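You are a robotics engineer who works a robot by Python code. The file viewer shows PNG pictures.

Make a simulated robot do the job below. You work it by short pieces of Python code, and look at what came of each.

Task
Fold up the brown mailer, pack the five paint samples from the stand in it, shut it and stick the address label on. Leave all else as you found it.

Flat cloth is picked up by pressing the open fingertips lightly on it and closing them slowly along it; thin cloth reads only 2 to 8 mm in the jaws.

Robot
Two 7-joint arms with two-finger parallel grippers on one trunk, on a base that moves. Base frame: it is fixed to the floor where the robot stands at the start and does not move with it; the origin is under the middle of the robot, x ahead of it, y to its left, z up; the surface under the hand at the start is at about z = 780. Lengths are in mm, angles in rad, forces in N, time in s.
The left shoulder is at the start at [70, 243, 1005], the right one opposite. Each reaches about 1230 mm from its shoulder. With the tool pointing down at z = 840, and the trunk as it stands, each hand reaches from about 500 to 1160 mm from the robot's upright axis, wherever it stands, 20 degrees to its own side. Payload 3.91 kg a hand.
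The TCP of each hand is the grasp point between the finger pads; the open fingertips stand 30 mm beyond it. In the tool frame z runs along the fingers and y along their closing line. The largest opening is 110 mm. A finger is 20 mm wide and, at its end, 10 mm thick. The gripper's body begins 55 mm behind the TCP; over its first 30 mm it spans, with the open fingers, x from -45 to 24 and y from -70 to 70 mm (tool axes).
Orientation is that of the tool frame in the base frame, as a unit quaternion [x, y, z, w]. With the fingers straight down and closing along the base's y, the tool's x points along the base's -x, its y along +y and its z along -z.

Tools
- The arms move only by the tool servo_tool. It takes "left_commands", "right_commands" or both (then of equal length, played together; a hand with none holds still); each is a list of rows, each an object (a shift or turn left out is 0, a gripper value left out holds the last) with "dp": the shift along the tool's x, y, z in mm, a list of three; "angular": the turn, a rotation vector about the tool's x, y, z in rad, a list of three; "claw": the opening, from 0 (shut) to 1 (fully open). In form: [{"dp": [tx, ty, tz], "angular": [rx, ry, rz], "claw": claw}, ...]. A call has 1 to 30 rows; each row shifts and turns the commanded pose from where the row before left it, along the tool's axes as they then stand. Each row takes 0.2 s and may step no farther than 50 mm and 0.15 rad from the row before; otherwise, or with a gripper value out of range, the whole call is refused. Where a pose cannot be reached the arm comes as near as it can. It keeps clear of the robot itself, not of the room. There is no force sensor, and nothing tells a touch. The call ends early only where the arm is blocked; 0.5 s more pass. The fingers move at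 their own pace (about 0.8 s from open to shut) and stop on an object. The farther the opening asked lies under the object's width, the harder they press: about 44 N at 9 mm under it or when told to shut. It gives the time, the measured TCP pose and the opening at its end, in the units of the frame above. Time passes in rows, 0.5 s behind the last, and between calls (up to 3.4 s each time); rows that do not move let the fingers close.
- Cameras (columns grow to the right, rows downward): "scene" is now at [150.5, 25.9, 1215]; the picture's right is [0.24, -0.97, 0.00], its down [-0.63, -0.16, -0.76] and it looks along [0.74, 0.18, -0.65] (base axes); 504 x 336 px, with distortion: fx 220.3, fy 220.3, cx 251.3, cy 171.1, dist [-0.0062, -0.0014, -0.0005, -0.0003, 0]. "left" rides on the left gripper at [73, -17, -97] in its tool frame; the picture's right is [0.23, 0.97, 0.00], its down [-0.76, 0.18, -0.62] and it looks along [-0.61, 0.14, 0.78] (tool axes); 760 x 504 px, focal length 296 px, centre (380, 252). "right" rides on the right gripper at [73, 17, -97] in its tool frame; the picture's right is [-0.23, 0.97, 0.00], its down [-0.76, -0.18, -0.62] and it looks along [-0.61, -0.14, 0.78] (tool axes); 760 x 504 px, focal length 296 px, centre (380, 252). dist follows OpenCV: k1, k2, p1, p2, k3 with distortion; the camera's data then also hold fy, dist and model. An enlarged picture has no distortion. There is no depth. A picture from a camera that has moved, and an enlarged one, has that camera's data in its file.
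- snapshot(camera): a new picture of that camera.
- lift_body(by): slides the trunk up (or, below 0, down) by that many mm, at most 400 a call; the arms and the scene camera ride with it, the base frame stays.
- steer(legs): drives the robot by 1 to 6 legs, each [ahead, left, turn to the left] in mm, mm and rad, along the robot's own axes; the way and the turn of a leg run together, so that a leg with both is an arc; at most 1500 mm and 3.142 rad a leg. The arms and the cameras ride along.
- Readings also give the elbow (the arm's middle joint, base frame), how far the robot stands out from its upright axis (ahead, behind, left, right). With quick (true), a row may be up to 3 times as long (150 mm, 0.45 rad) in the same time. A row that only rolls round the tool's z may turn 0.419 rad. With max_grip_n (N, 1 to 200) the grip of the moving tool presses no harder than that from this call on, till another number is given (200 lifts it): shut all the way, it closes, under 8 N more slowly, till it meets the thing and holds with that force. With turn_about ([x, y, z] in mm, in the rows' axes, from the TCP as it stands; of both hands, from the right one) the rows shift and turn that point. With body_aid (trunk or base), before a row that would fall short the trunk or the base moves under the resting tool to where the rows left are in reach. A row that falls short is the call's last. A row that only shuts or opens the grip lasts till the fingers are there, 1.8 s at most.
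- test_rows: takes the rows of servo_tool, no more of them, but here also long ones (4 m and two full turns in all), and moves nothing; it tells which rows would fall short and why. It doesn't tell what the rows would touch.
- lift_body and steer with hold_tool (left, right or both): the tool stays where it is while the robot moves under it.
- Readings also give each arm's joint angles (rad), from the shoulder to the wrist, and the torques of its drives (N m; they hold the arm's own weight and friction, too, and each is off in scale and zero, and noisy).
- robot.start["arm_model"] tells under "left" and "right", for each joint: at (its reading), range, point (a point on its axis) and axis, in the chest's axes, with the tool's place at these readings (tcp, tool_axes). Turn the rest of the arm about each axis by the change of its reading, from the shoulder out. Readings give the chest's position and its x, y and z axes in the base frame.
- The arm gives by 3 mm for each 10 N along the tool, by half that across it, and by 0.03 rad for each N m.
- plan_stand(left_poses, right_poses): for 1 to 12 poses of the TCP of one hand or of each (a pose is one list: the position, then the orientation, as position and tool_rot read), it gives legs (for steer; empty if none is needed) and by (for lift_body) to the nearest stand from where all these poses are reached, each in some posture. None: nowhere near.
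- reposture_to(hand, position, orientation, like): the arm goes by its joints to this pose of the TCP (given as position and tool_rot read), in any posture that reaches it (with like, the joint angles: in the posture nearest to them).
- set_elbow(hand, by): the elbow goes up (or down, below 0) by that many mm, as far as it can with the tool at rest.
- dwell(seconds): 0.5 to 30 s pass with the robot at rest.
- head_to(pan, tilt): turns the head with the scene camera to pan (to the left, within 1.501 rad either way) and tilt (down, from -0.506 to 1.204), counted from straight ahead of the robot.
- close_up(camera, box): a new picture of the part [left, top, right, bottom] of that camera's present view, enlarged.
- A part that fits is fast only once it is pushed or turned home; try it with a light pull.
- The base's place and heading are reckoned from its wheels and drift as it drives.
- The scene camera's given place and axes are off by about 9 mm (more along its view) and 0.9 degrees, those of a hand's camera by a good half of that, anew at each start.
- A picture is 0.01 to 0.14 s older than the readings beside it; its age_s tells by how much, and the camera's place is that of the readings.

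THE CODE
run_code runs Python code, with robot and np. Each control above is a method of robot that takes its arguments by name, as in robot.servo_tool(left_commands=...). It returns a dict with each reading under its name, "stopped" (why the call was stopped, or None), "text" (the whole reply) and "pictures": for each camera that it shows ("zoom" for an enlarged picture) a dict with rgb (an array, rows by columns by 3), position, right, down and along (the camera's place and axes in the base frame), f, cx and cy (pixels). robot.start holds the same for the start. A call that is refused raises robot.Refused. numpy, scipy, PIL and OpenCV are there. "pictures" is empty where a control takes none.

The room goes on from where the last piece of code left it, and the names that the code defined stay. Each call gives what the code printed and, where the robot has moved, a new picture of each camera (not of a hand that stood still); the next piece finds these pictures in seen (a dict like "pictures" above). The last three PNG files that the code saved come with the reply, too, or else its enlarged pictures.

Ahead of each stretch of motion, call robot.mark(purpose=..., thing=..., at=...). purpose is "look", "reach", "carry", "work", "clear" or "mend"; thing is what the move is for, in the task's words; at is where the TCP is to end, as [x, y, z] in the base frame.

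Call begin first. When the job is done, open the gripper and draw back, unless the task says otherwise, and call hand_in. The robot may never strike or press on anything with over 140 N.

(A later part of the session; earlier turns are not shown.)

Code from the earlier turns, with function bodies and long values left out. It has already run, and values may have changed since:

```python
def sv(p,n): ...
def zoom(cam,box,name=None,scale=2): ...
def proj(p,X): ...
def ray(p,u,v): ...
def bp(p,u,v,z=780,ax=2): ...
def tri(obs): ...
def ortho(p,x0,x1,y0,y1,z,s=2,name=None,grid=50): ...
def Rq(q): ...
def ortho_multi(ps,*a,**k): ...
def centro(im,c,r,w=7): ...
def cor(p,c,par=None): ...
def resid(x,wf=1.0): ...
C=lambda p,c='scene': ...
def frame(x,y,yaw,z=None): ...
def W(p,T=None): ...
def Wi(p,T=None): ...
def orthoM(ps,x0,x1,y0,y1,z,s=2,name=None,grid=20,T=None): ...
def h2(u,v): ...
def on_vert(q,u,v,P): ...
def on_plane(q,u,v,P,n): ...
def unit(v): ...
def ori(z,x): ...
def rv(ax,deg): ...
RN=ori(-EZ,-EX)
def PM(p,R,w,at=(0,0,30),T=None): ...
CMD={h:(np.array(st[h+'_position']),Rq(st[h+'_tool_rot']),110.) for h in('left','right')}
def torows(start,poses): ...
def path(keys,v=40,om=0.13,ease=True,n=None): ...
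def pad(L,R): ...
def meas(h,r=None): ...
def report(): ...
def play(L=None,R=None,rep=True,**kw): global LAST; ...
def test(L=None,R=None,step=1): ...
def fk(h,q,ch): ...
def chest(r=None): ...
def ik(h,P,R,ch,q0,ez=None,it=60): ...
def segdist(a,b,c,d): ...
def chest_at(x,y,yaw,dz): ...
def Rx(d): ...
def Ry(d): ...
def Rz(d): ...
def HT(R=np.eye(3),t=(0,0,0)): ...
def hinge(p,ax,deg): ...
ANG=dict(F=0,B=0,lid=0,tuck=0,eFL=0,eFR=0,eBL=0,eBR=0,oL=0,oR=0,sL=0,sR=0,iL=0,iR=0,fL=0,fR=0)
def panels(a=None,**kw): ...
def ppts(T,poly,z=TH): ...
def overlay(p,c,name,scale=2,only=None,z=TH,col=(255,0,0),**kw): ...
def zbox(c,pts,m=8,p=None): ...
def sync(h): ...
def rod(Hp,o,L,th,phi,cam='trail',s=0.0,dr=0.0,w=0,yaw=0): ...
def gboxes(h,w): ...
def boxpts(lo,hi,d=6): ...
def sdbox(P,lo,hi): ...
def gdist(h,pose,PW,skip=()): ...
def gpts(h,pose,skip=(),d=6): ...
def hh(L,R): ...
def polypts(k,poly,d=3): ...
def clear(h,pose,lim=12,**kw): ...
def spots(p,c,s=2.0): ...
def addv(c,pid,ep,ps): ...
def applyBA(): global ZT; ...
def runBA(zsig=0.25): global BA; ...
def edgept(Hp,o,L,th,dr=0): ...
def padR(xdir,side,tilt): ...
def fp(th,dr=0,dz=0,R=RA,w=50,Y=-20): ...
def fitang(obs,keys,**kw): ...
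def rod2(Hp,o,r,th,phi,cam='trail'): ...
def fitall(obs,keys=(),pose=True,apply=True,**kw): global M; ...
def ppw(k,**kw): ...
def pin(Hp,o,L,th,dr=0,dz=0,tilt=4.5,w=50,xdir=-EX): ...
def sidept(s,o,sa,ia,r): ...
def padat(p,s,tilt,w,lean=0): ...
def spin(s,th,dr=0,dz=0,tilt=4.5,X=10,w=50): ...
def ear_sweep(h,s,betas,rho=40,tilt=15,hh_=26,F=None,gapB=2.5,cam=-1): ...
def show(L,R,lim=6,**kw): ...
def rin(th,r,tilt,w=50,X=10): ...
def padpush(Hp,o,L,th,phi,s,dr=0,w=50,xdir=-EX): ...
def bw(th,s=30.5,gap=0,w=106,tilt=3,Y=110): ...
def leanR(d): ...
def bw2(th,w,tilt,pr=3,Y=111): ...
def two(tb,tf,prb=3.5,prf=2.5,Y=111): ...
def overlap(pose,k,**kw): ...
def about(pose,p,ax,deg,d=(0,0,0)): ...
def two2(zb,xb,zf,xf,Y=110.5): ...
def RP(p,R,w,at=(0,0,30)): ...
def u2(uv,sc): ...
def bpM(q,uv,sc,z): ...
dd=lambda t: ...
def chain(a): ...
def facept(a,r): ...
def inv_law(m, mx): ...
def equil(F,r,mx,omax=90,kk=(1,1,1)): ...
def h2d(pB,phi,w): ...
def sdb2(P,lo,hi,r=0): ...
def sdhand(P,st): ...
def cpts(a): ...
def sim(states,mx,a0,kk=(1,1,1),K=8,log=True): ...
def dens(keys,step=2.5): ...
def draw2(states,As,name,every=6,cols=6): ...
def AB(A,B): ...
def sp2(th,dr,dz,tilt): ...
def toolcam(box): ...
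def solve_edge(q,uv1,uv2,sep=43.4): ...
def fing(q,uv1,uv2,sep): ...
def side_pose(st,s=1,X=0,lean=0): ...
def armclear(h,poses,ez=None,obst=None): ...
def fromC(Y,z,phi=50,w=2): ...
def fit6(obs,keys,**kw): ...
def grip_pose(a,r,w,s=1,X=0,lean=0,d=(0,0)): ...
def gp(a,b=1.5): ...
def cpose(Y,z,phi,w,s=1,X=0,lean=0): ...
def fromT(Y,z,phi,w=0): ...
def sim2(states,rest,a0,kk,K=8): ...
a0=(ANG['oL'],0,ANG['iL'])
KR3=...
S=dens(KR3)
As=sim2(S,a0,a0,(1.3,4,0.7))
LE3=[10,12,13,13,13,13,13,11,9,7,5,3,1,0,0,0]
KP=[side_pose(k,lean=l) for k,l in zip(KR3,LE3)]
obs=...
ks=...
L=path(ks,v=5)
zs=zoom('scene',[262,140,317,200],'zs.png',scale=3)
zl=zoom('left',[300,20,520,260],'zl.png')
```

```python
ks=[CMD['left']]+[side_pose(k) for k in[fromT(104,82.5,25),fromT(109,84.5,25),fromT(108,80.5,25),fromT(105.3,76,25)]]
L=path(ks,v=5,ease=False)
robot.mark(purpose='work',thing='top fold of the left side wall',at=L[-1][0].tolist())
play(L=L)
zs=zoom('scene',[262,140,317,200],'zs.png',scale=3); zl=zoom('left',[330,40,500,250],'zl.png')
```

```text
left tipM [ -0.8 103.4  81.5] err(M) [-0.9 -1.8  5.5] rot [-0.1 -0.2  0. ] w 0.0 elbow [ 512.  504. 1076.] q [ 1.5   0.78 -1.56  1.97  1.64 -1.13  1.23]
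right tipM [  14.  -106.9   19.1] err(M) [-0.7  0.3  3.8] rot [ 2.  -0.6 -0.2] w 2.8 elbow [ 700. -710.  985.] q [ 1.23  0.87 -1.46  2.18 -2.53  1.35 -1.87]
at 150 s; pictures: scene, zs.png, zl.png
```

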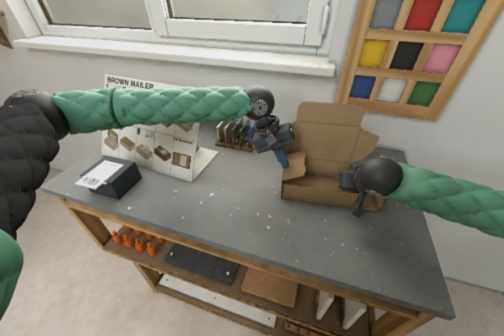

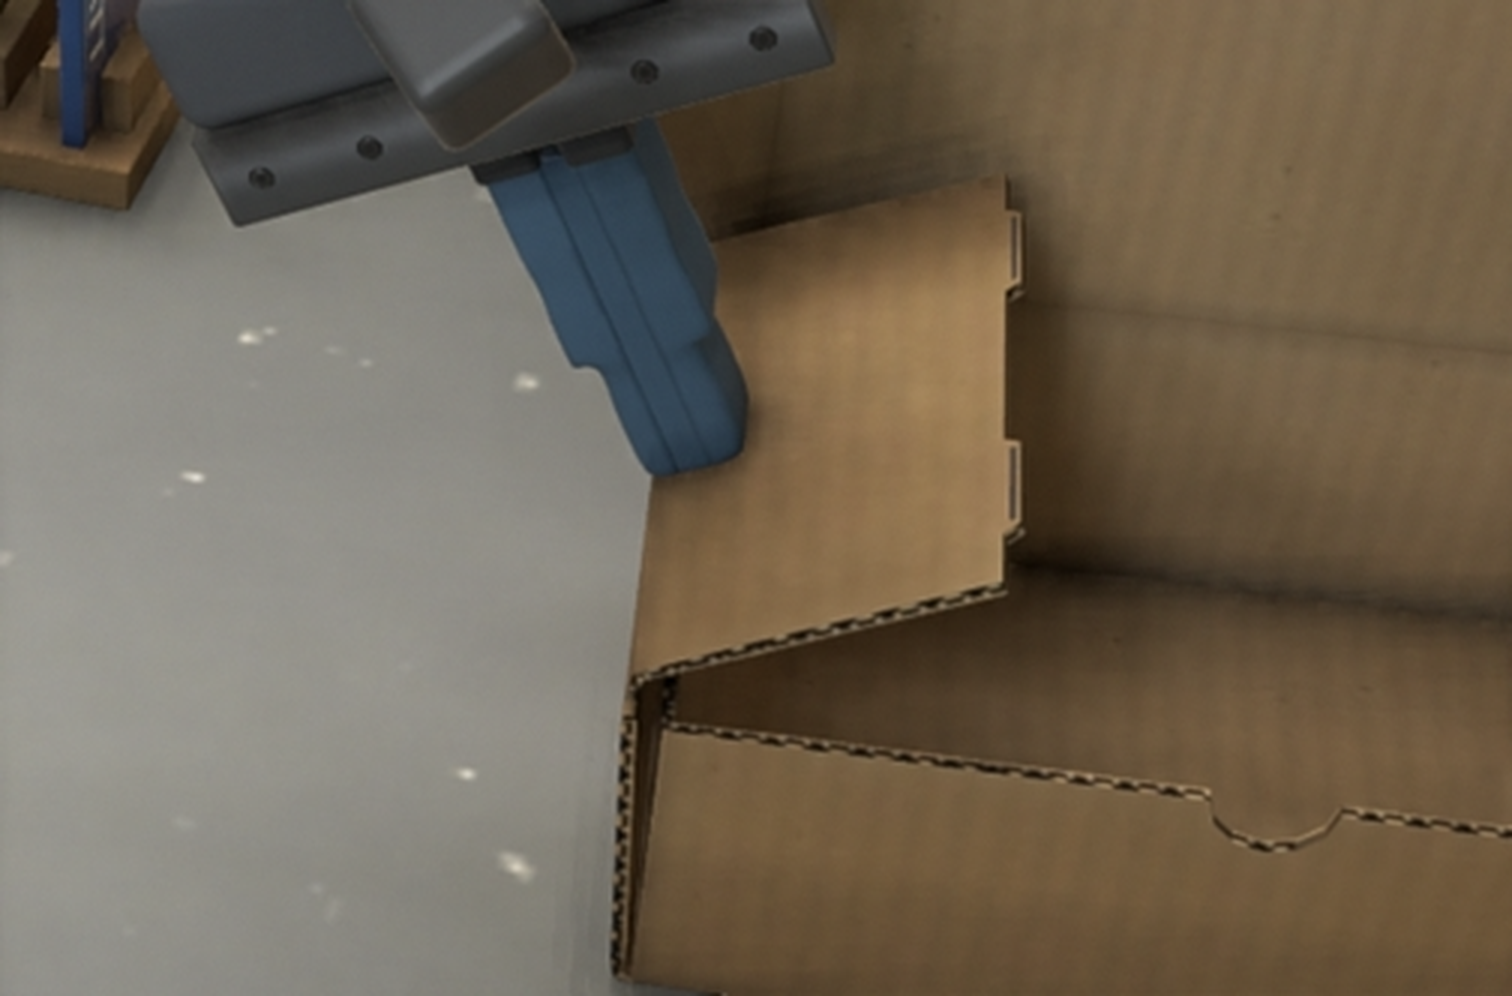

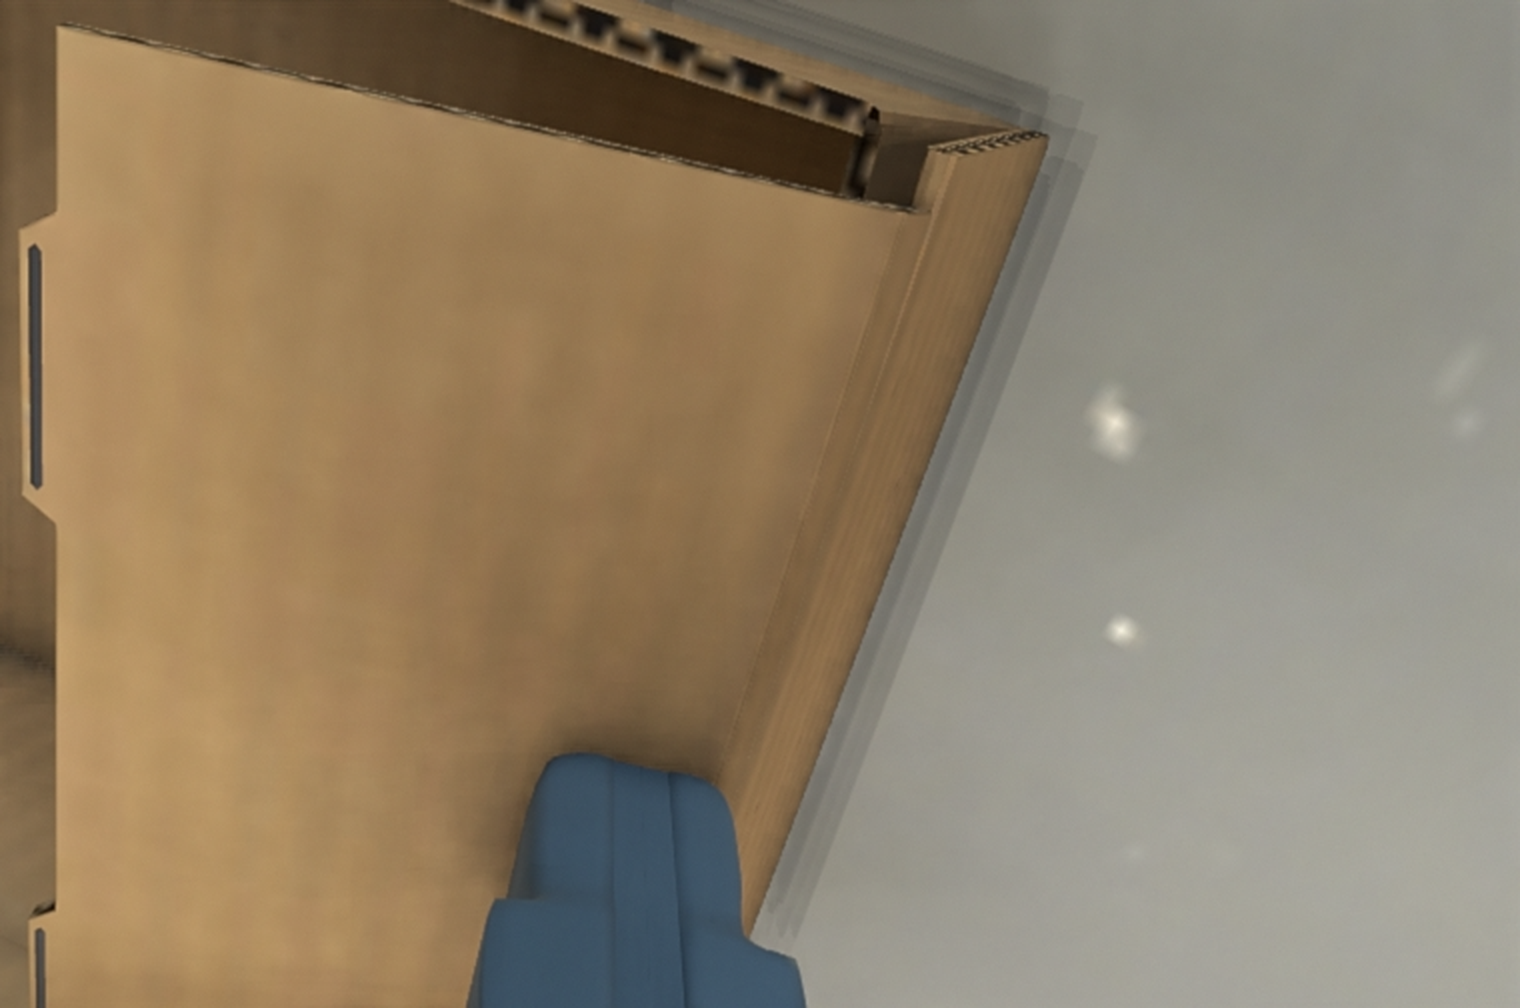

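```python
q=cor(zl,'left'); P,Rm,w=meas('left')
def intool(q,uv,sc,zt,h='left'):
    P,Rm,w=meas(h); u=u2(uv,sc); d=Rm.T@ray(q,u[0],u[1]); o=Rm.T@(q['position']-P); return (o+d*(zt-o[2])/d[2]).round(1)
for uv in[(897,222),(810,490),(722,765),(57,30),(57,700)]: print(uv,intool(q,uv,2,30.3))
for uv in[(611,762),(669,773),(545,762),(725,795)]: print('finger',uv,intool(q,uv,2,30))
```

```text
(897, 222) [62.4  8.6 30.3]
(810, 490) [40.6  8.7 30.3]
(722, 765) [12.2  9.  30.3]
(57, 30) [ 59.8 -57.1  30.3]
(57, 700) [  3.7 -57.1  30.3]
finger (611, 762) [10.  -2.1 30. ]
finger (669, 773) [10.2  3.9 30. ]
finger (545, 762) [ 8.5 -8.7 30. ]
finger (725, 795) [ 9.1 10.2 30. ]
at 150 s; pictures: none, as the robot has not moved
```

```python
L=[cpose(104.5,77,25,6),cpose(103,77,25,11),cpose(100,76,25,11),cpose(97,74,25,11)]
robot.mark(purpose='work',thing='top fold of the left side wall',at=L[-1][0].tolist())
play(L=L)
zs=zoom('scene',[262,140,317,200],'zs.png',scale=3); zl=zoom('left',[330,40,500,250],'zl.png')
```

```text
left tipM [-0.4 96.6 80.7] err(M) [-0.5 -0.3  6.6] rot [-0.2 -0.2  0. ] w 10.8 elbow [ 515.  502. 1079.] q [ 1.5   0.77 -1.57  1.96  1.64 -1.13  1.24]
right tipM [  14.  -106.7   19.2] err(M) [-0.7  0.4  3.8] rot [ 2.  -0.7 -0.1] w 2.8 elbow [ 700. -710.  985.] q [ 1.22  0.87 -1.46  2.18 -2.53  1.35 -1.87]
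at 152 s; pictures: scene, left, zs.png, zl.png
```

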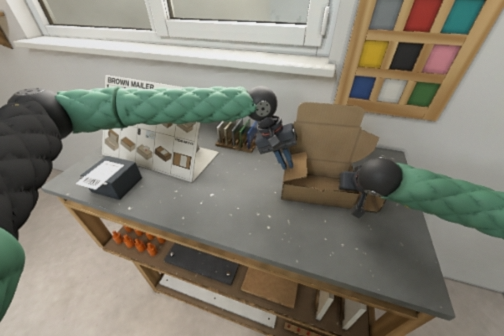

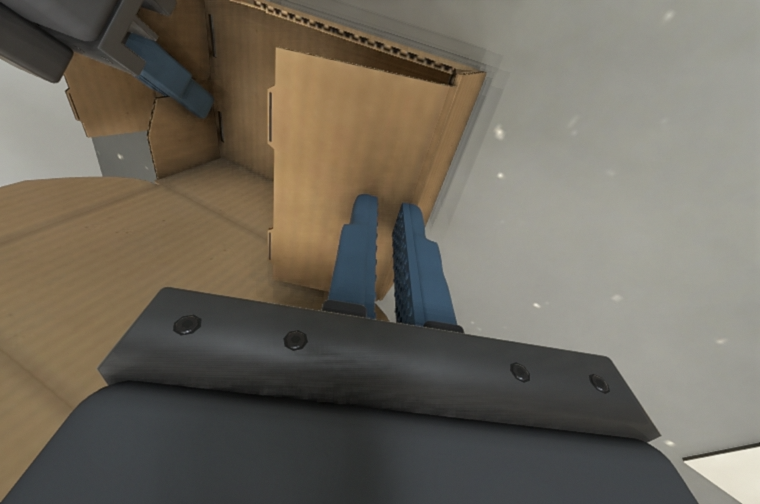

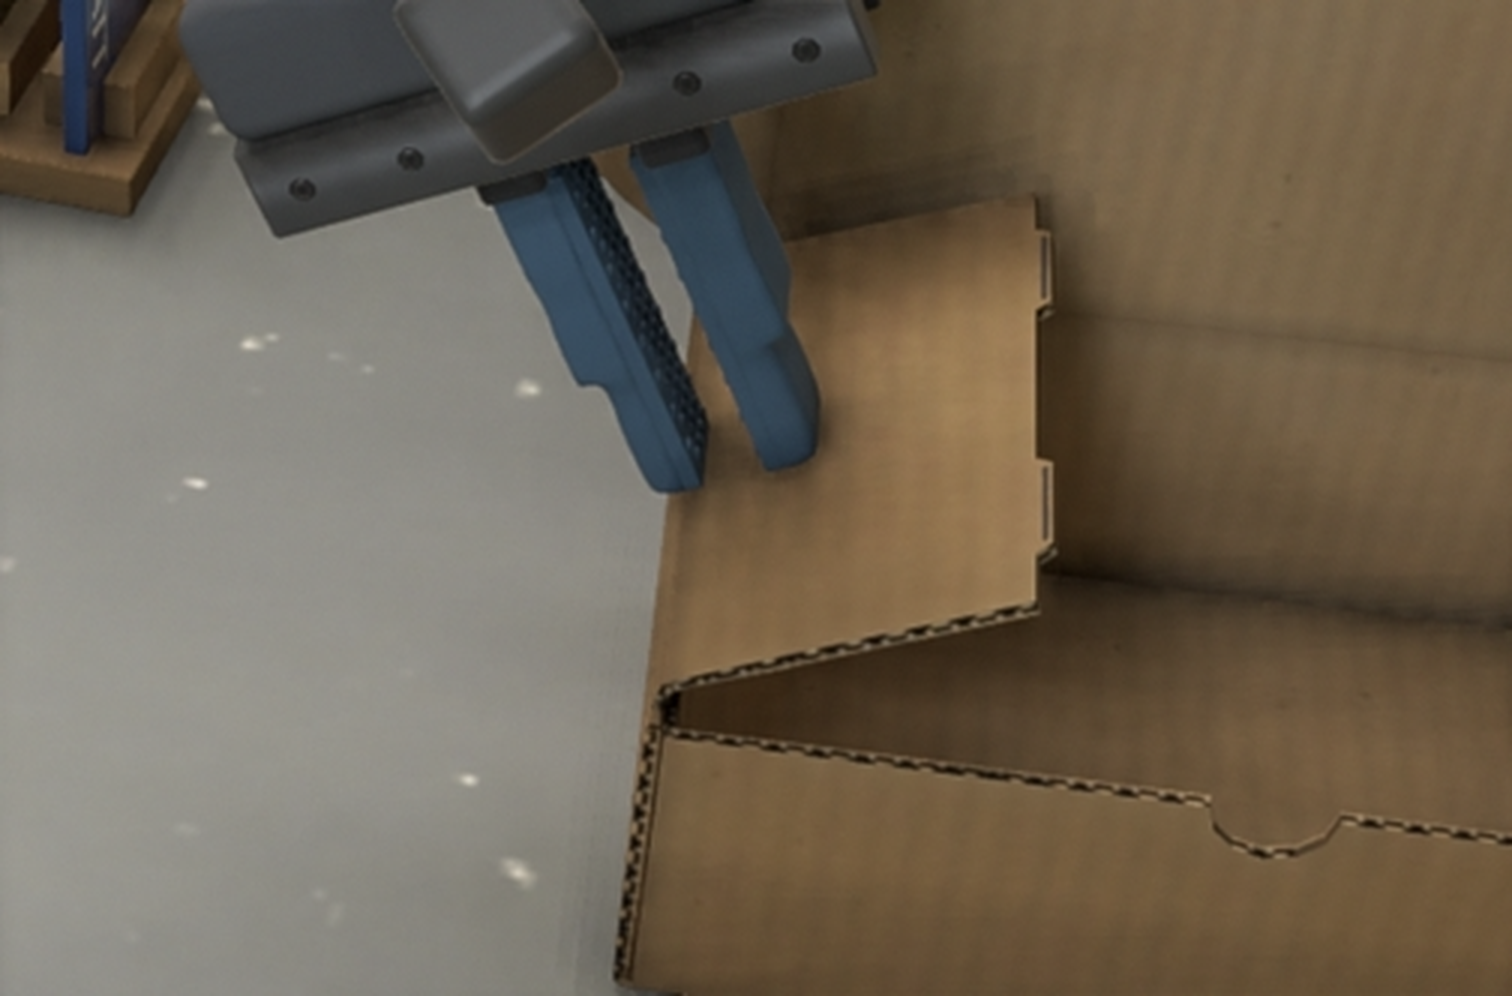

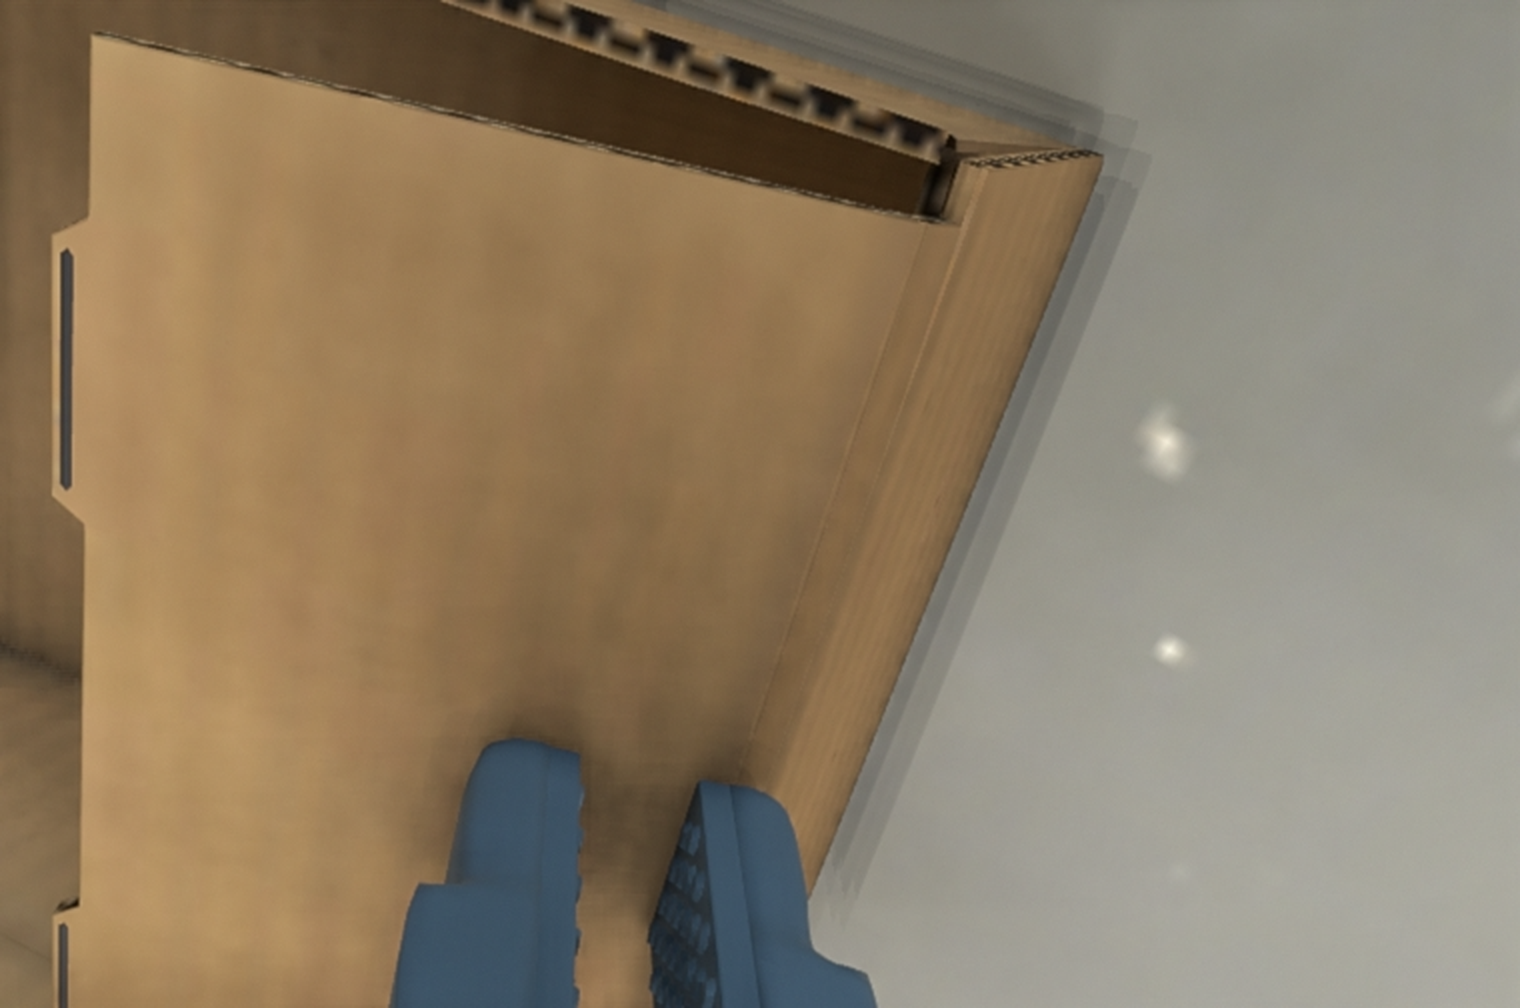

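```python
L=[cpose(95,71,25,11),cpose(92.5,68,25,11),cpose(90,65,25,11)]
robot.mark(purpose='work',thing='top fold of the left side wall',at=L[-1][0].tolist())
play(L=L)
zs=zoom('scene',[262,140,317,200],'zs.png',scale=3); zl=zoom('left',[330,40,500,250],'zl.png')
```

```text
left tipM [-0.3 92.4 77. ] err(M) [-0.4  2.4 12. ] rot [-0.1 -0.2  0.1] w 10.3 elbow [ 523.  500. 1077.] q [ 1.5   0.76 -1.57  1.96  1.63 -1.12  1.24]
right tipM [  14.  -106.8   19.2] err(M) [-0.7  0.3  3.8] rot [ 2.  -0.7 -0.1] w 2.8 elbow [ 700. -710.  985.] q [ 1.22  0.87 -1.46  2.18 -2.53  1.35 -1.87]
at 153 s; pictures: scene, left, zs.png, zl.png
```

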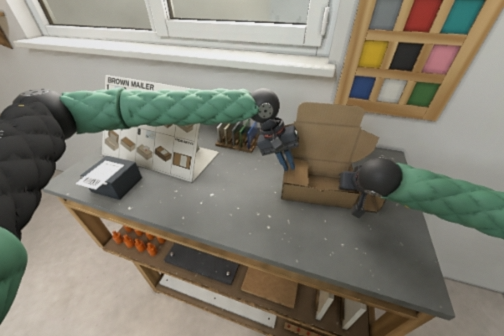

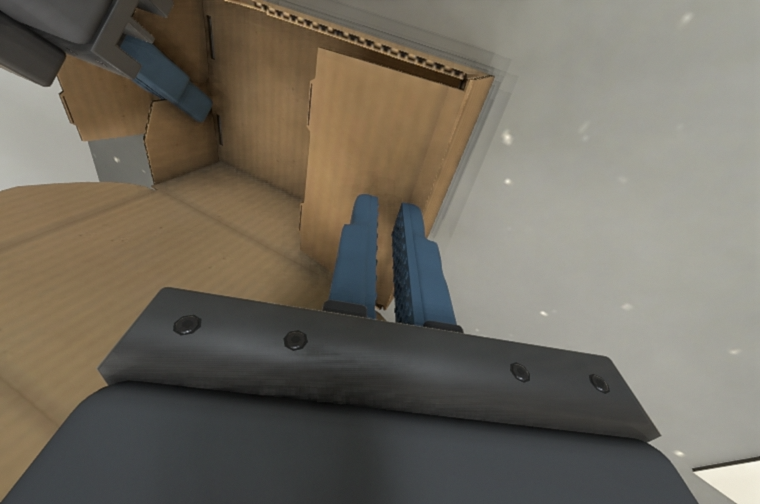

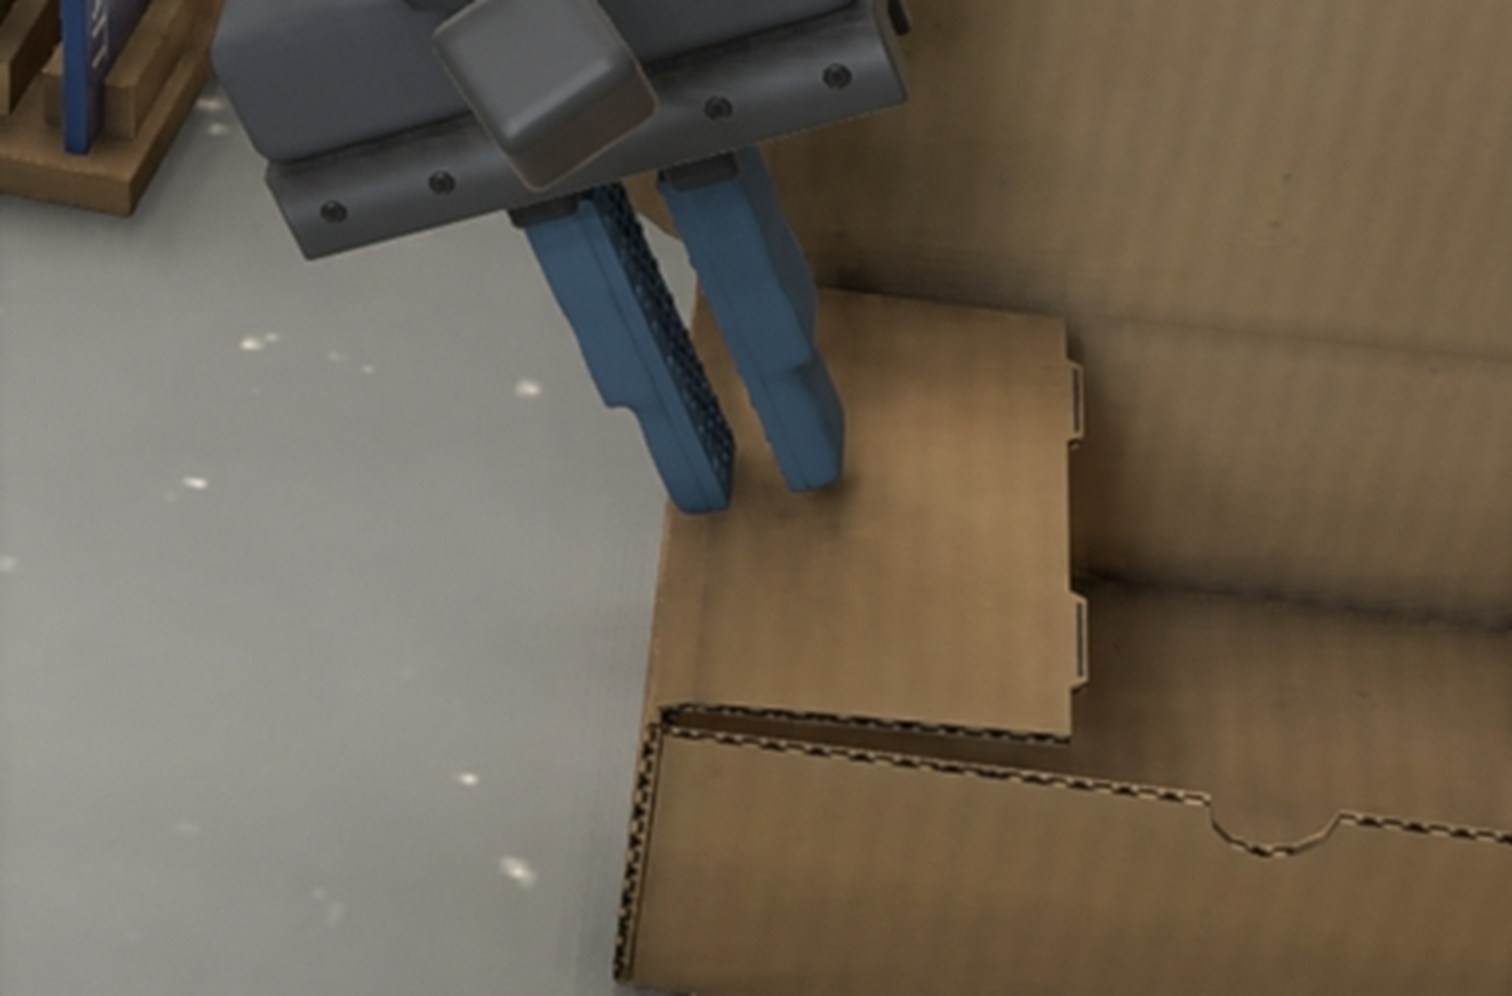

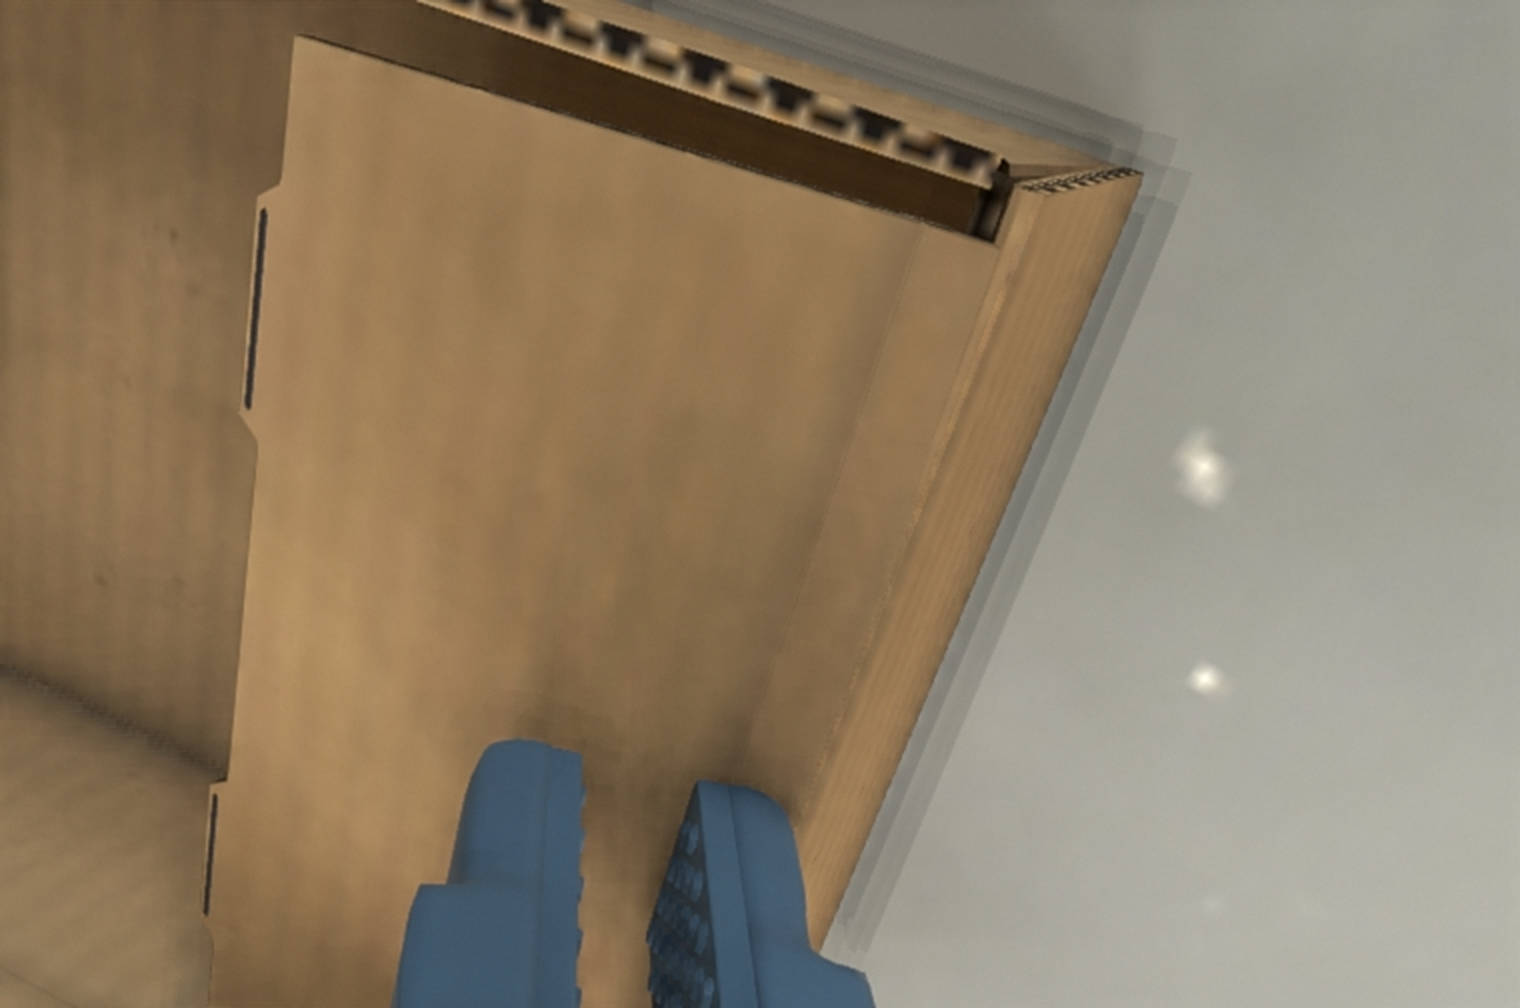

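```python
obs=[(zs,'scene','F',(-133,105.4,1.4),(664,731),3),(zs,'scene','oL',(-68,108.5,1.4),(620,980),3),(zs,'scene','iL',(-61,248.6,0),(1070,734),3),(zs,'scene','iL',(61,248.6,0),(1064,319),3),(zs,'scene','F',(-133,12,1.4),(1210,800),3),(zs,'scene','F',(-133,-12,1.4),(1340,818),3),
(zl,'left','oL',(-68,176.2,0),(1035,190),2),(zl,'left','oL',(-68,110,0),(1141,175),2),(zl,'left','F',(-133,105.4,1.4),(1000,172),2),(zl,'left','iL',(-63,183,0),(922,224),2),(zl,'left','iL',(-61,248.6,0),(295,38),2)]
fitall(obs,keys=['oL','sL','iL','F'],oL=90,sL=65,iL=23)
def tp(Y,z,phi,w,y0,s=1,X=0): return PM((X,s*Y,z),RN@Rx(s*phi),w,at=(0,s*y0,30))
c=CMD['left']; print(Wi(c[0]+c[1]@np.array([0,8.3,30]))); P,Rm,w=meas('left'); print(Wi(P+Rm@np.array([0,8.3,30])), chain((90,65,23)))
```

```text
shift [ 0.05 -1.29  0.12] {'oL': 91.1, 'sL': 112.5, 'iL': -27.0, 'F': 88.2} res [ 0.7  0.6 -0.3  0.3 -0.2  0.4 -0.5  0.2 -0.9  0.1  1.1  0.  -0.3  0.7  0.8 -0.3 -0.1  0.4  0.2  1.1 -5.8 -0.4]
M [878.3 -81.6] 15.67
[ 0.16046619 98.80901935 61.49226843]
[ -0.16101692 101.20764254  73.51147041] (array([108.3,  69.2]), array([102.40899938,  71.9470187 ]), 178)
at 153 s; pictures: none, as the robot has not moved
```

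```python
ANG.update(oL=90,sL=65,iL=23)
L=path([CMD['left'],tp(98.8,58.5,5,11,8.3),tp(99,55.5,-18,11,8.3)],v=10,om=0.12)
print([hh(p,CMD['right']) for p in L],[ {k:v for k,v in clear('left',p,lim=15).items() if k in('lid','fL','F','B')} for p in L][-1])
robot.mark(purpose='work',thing='top fold of the left side wall',at=L[-1][0].tolist())
play(L=L)
zs=zoom('scene',[262,140,317,200],'zs.png',scale=3); zl=zoom('left',[330,40,500,250],'zl.png')
```

```text
[(123.8, 'rail'), (112.5, 'rail'), (101.5, 'rail'), (91.2, 'rail'), (81.4, 'rail'), (69.8, 'wr'), (52.3, 'wr'), (44.7, 'wr')] {}
left tipM [-0.1 90.9 65.7] err(M) [-0.1 -0.8 12.5] rot [ 1.2  0.1 -0.2] w 12.7 elbow [ 636.  368. 1159.] q [ 1.7   0.44 -1.81  1.81  1.58 -1.69  1.43]
right tipM [  13.9 -105.6   19. ] err(M) [-0.6  0.2  3.6] rot [ 2.1 -0.8 -0. ] w 2.8 elbow [ 704. -710.  983.] q [ 1.23  0.87 -1.47  2.18 -2.53  1.35 -1.87]
at 155 s; pictures: scene, left, zs.png, zl.png
```

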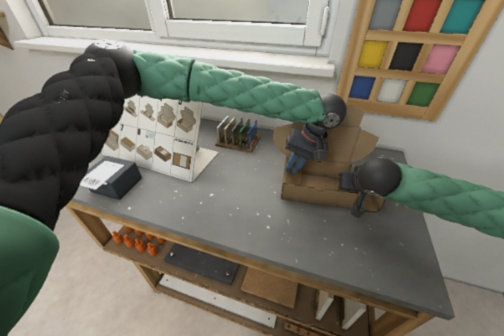

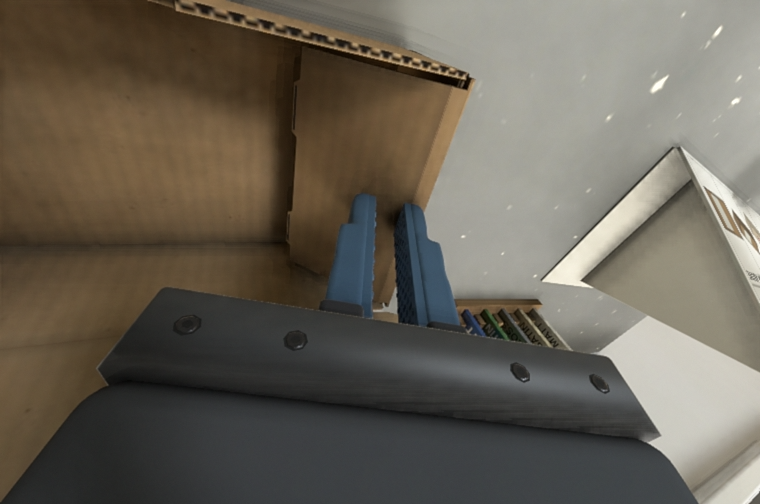

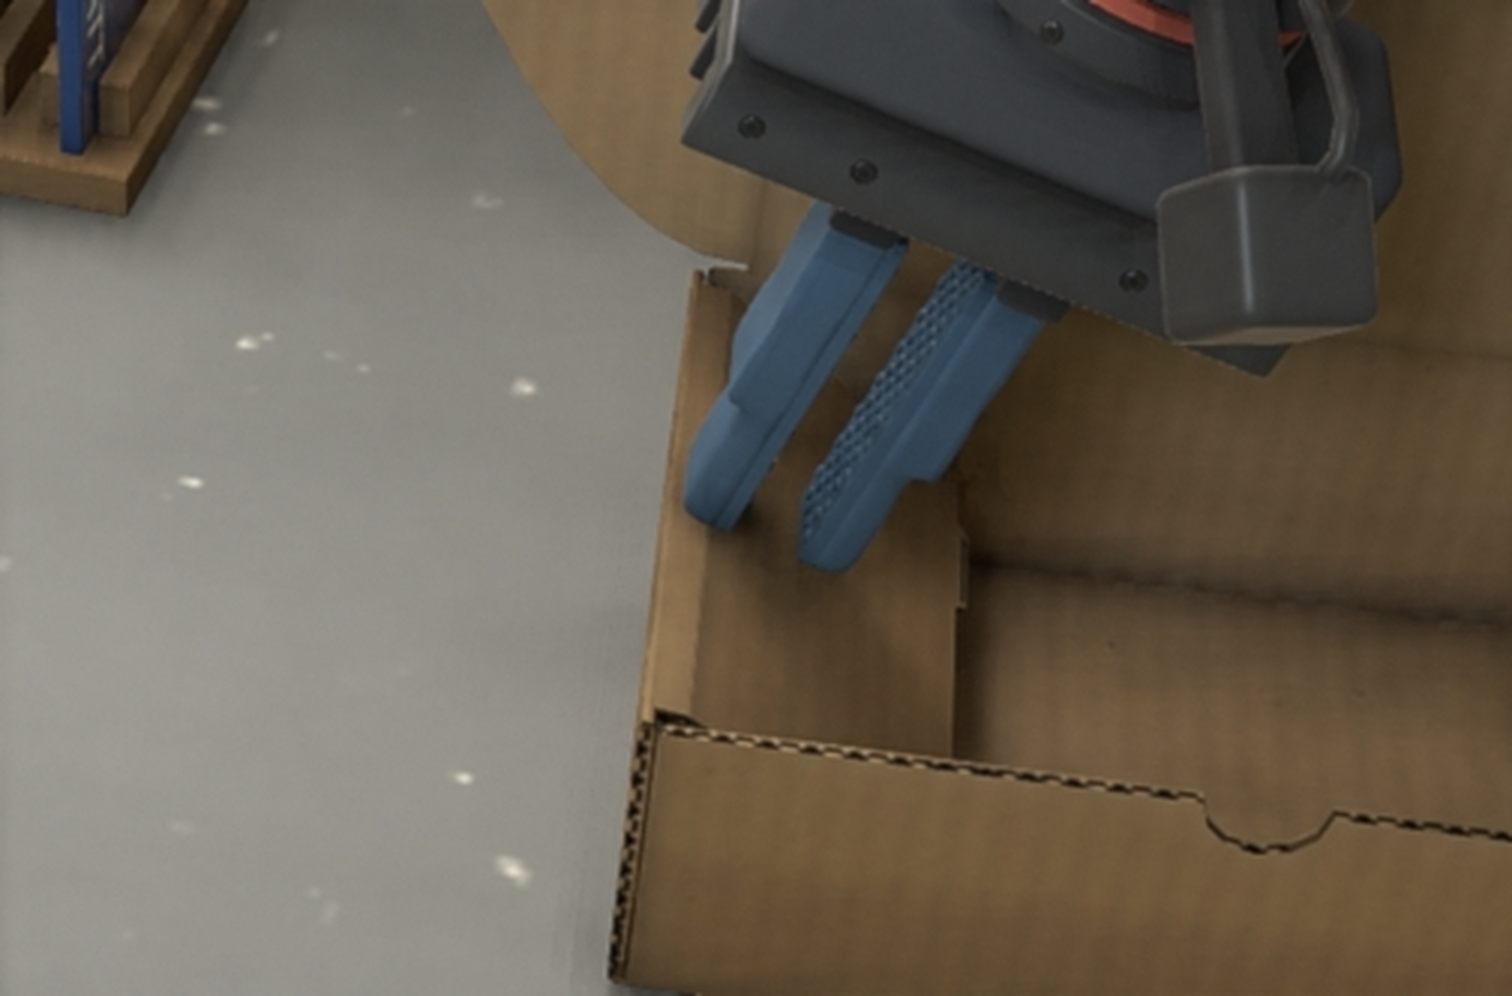

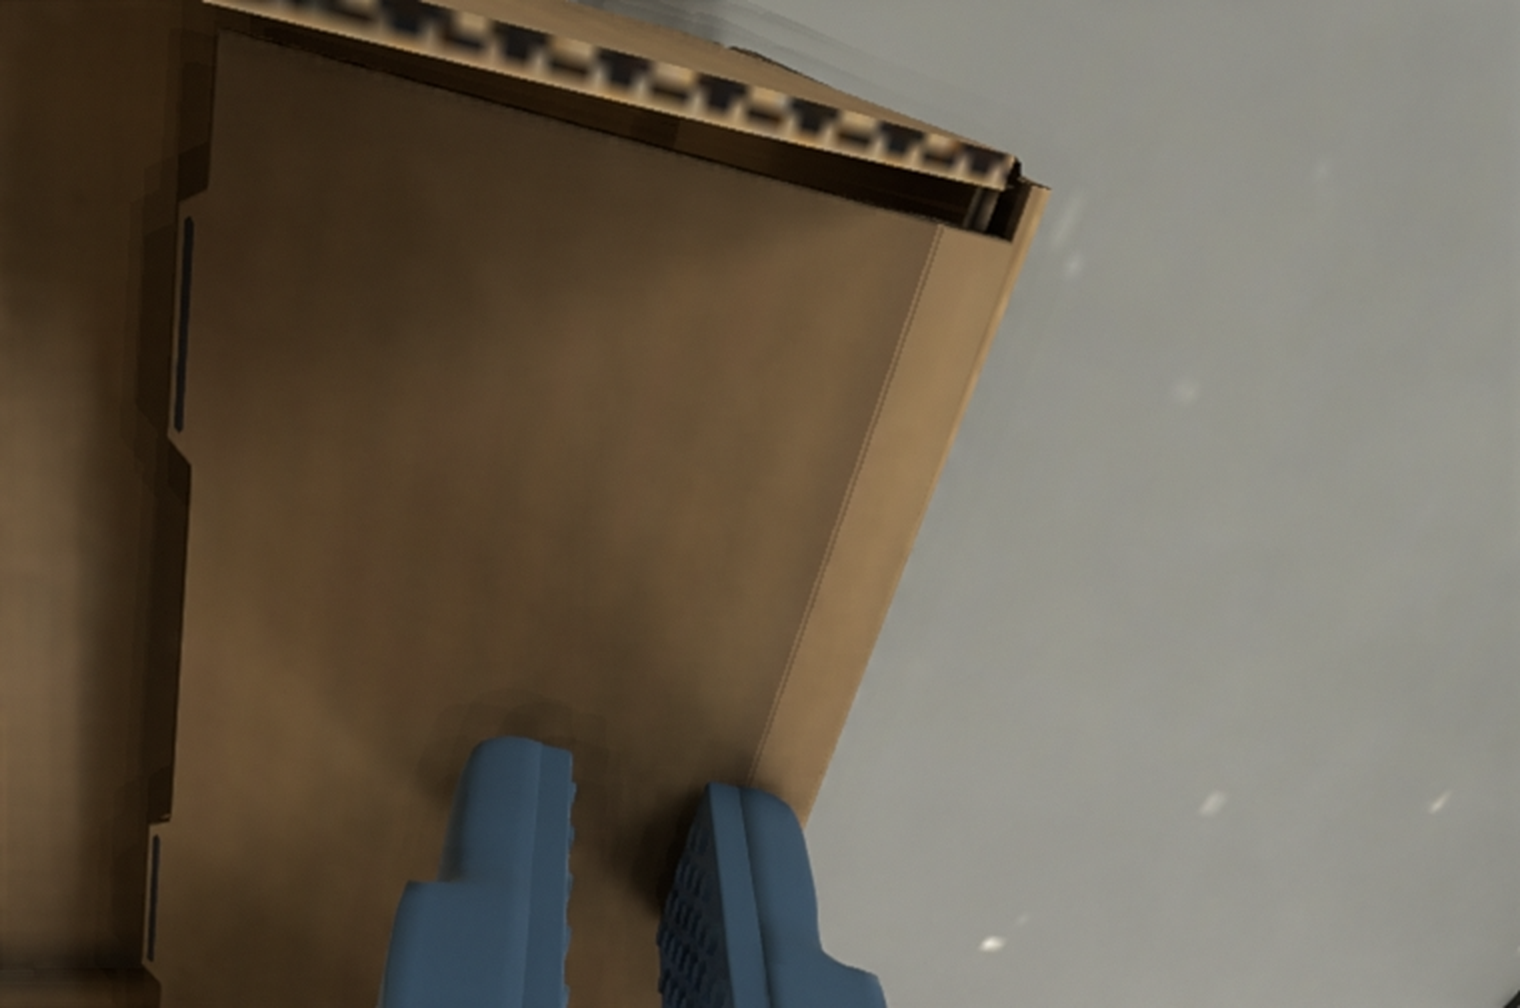

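```python
KS=[(85,66,-15,12),(85,75,-13,13),(83,75.5,-8,33),(80,74,8,39),(75,71,20,40),AB((110.5,50),(70,60)),AB((110.5,43),(72,47)),AB((110.3,35),(80,36))]
KP=[side_pose(k) for k in KS]
L=path([CMD['left']]+KP[:2],v=9,ease=False)+path(KP[1:],v=8,om=0.11)
print(len(L),[round(p[2]) for p in L])
robot.mark(purpose='work',thing='left inner side panel of the mailer',at=L[-1][0].tolist())
play(L=L)
zs=zoom('scene',[262,140,317,200],'zs.png',scale=3); zl=zoom('left',[290,20,500,260],'zl.png')
```

```text
14 [12, 12, 13, 22, 33, 36, 38, 39, 40, 41, 41, 39, 33, 30]
STOPPED t: 158.2
left_position: [856.2, 10.2, 879.5]
left_tool_rot: [-0.139, 0.99, -0.009, 0.001]
left_width: 30.8
left_joint angles: [1.621, 0.597, -1.684, 1.892, 1.581, -1.456, 1.374]
left_joint torques: [60.68, 0.85, 8.25, -0.82, -0.46, 0.74, 0.03]
left_elbow: [582.9, 437.1, 1124.0]
right_position: [904.9, -183.8, 821.5]
right_tool_rot: [-0.138, 0.928, 0.044, 0.343]
right_width: 2.3
right_joint angles: [1.229, 0.876, -1.459, 2.178, -2.52, 1.34, -1.864]
right_joint torques: [21.15, 14.02, 10.08, 7.13, -0.24, 0.43, -1.13]
right_elbow: [702.3, -709.3, 982.0]
left joints allow a turn about the tool's z of: [4.363, -1.571]
trunk travel left (down, up): [-551.0, 389.0]
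robot x, y, heading: [161.2, -171.7, 0.199]
stands out: [773.0, 270.0, 595.0, 718.0]
chest position: [169.4, -172.7, 1102.4]
chest axes: [[0.9803, 0.1974, -0.0088], [-0.1974, 0.9803, 0.001], [0.0088, 0.0008, 1.0]]
head pan, tilt: [0.246, 0.7]
stopped in row 14 (left hand): the arm was blocked; the commanded pose is now the measured one
left tipM [ 3.5 93.8 69.5] err(M) [ 3.5 -1.8 34. ] rot [0.9 0.  0.3] w 30.8 elbow [ 583.  437. 1124.] q [ 1.62  0.6  -1.68  1.89  1.58 -1.46  1.37]
right tipM [  17.5 -105.6   18.7] err(M) [ 3.2 -0.   3.4] rot [ 2.8 -0.4 -0.2] w 2.3 elbow [ 702. -709.  982.] q [ 1.23  0.88 -1.46  2.18 -2.52  1.34 -1.86]
Traceback (most recent call last):
  File "code132", line 6, in <module>
    play(L=L)
    ~~~~^^^^^
  File "code15", line 67, in play
    print('STOPPED',r['text']); report(); raise RuntimeError('stopped')
                                          ^^^^^^^^^^^^^^^^^^^^^^^^^^^^^
RuntimeError: stopped
at 158 s; pictures: scene, left
```

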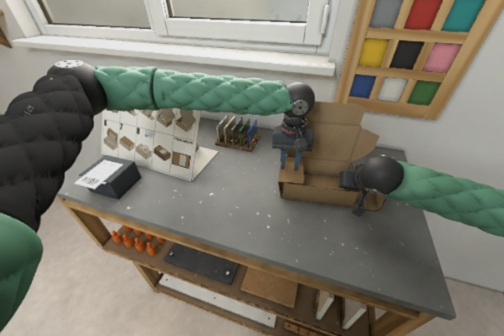

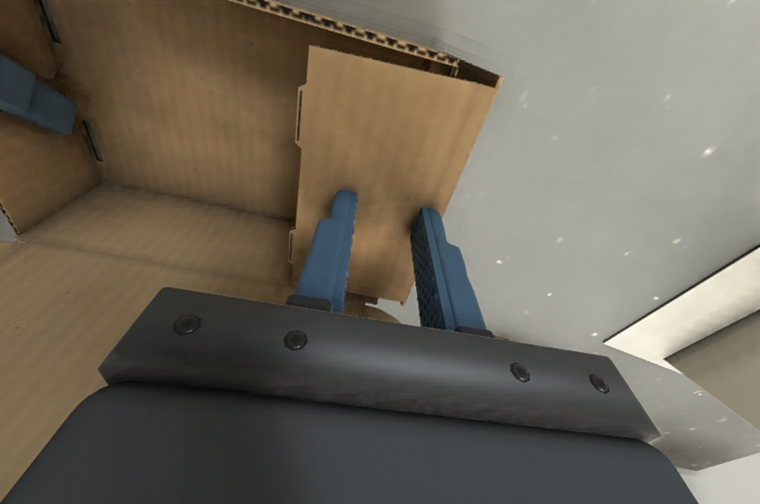

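```python
P,Rm,w=meas('left'); CMD['left']=(P,Rm,30.0)
zs=zoom('scene',[255,140,320,205],'zs.png',scale=3); zl=zoom('left',[270,20,520,310],'zl.png'); zs2=zoom('scene',[265,125,395,215],'zs2.png',scale=3)
```

```text
at 158 s; pictures: zs.png, zl.png, zs2.png
```

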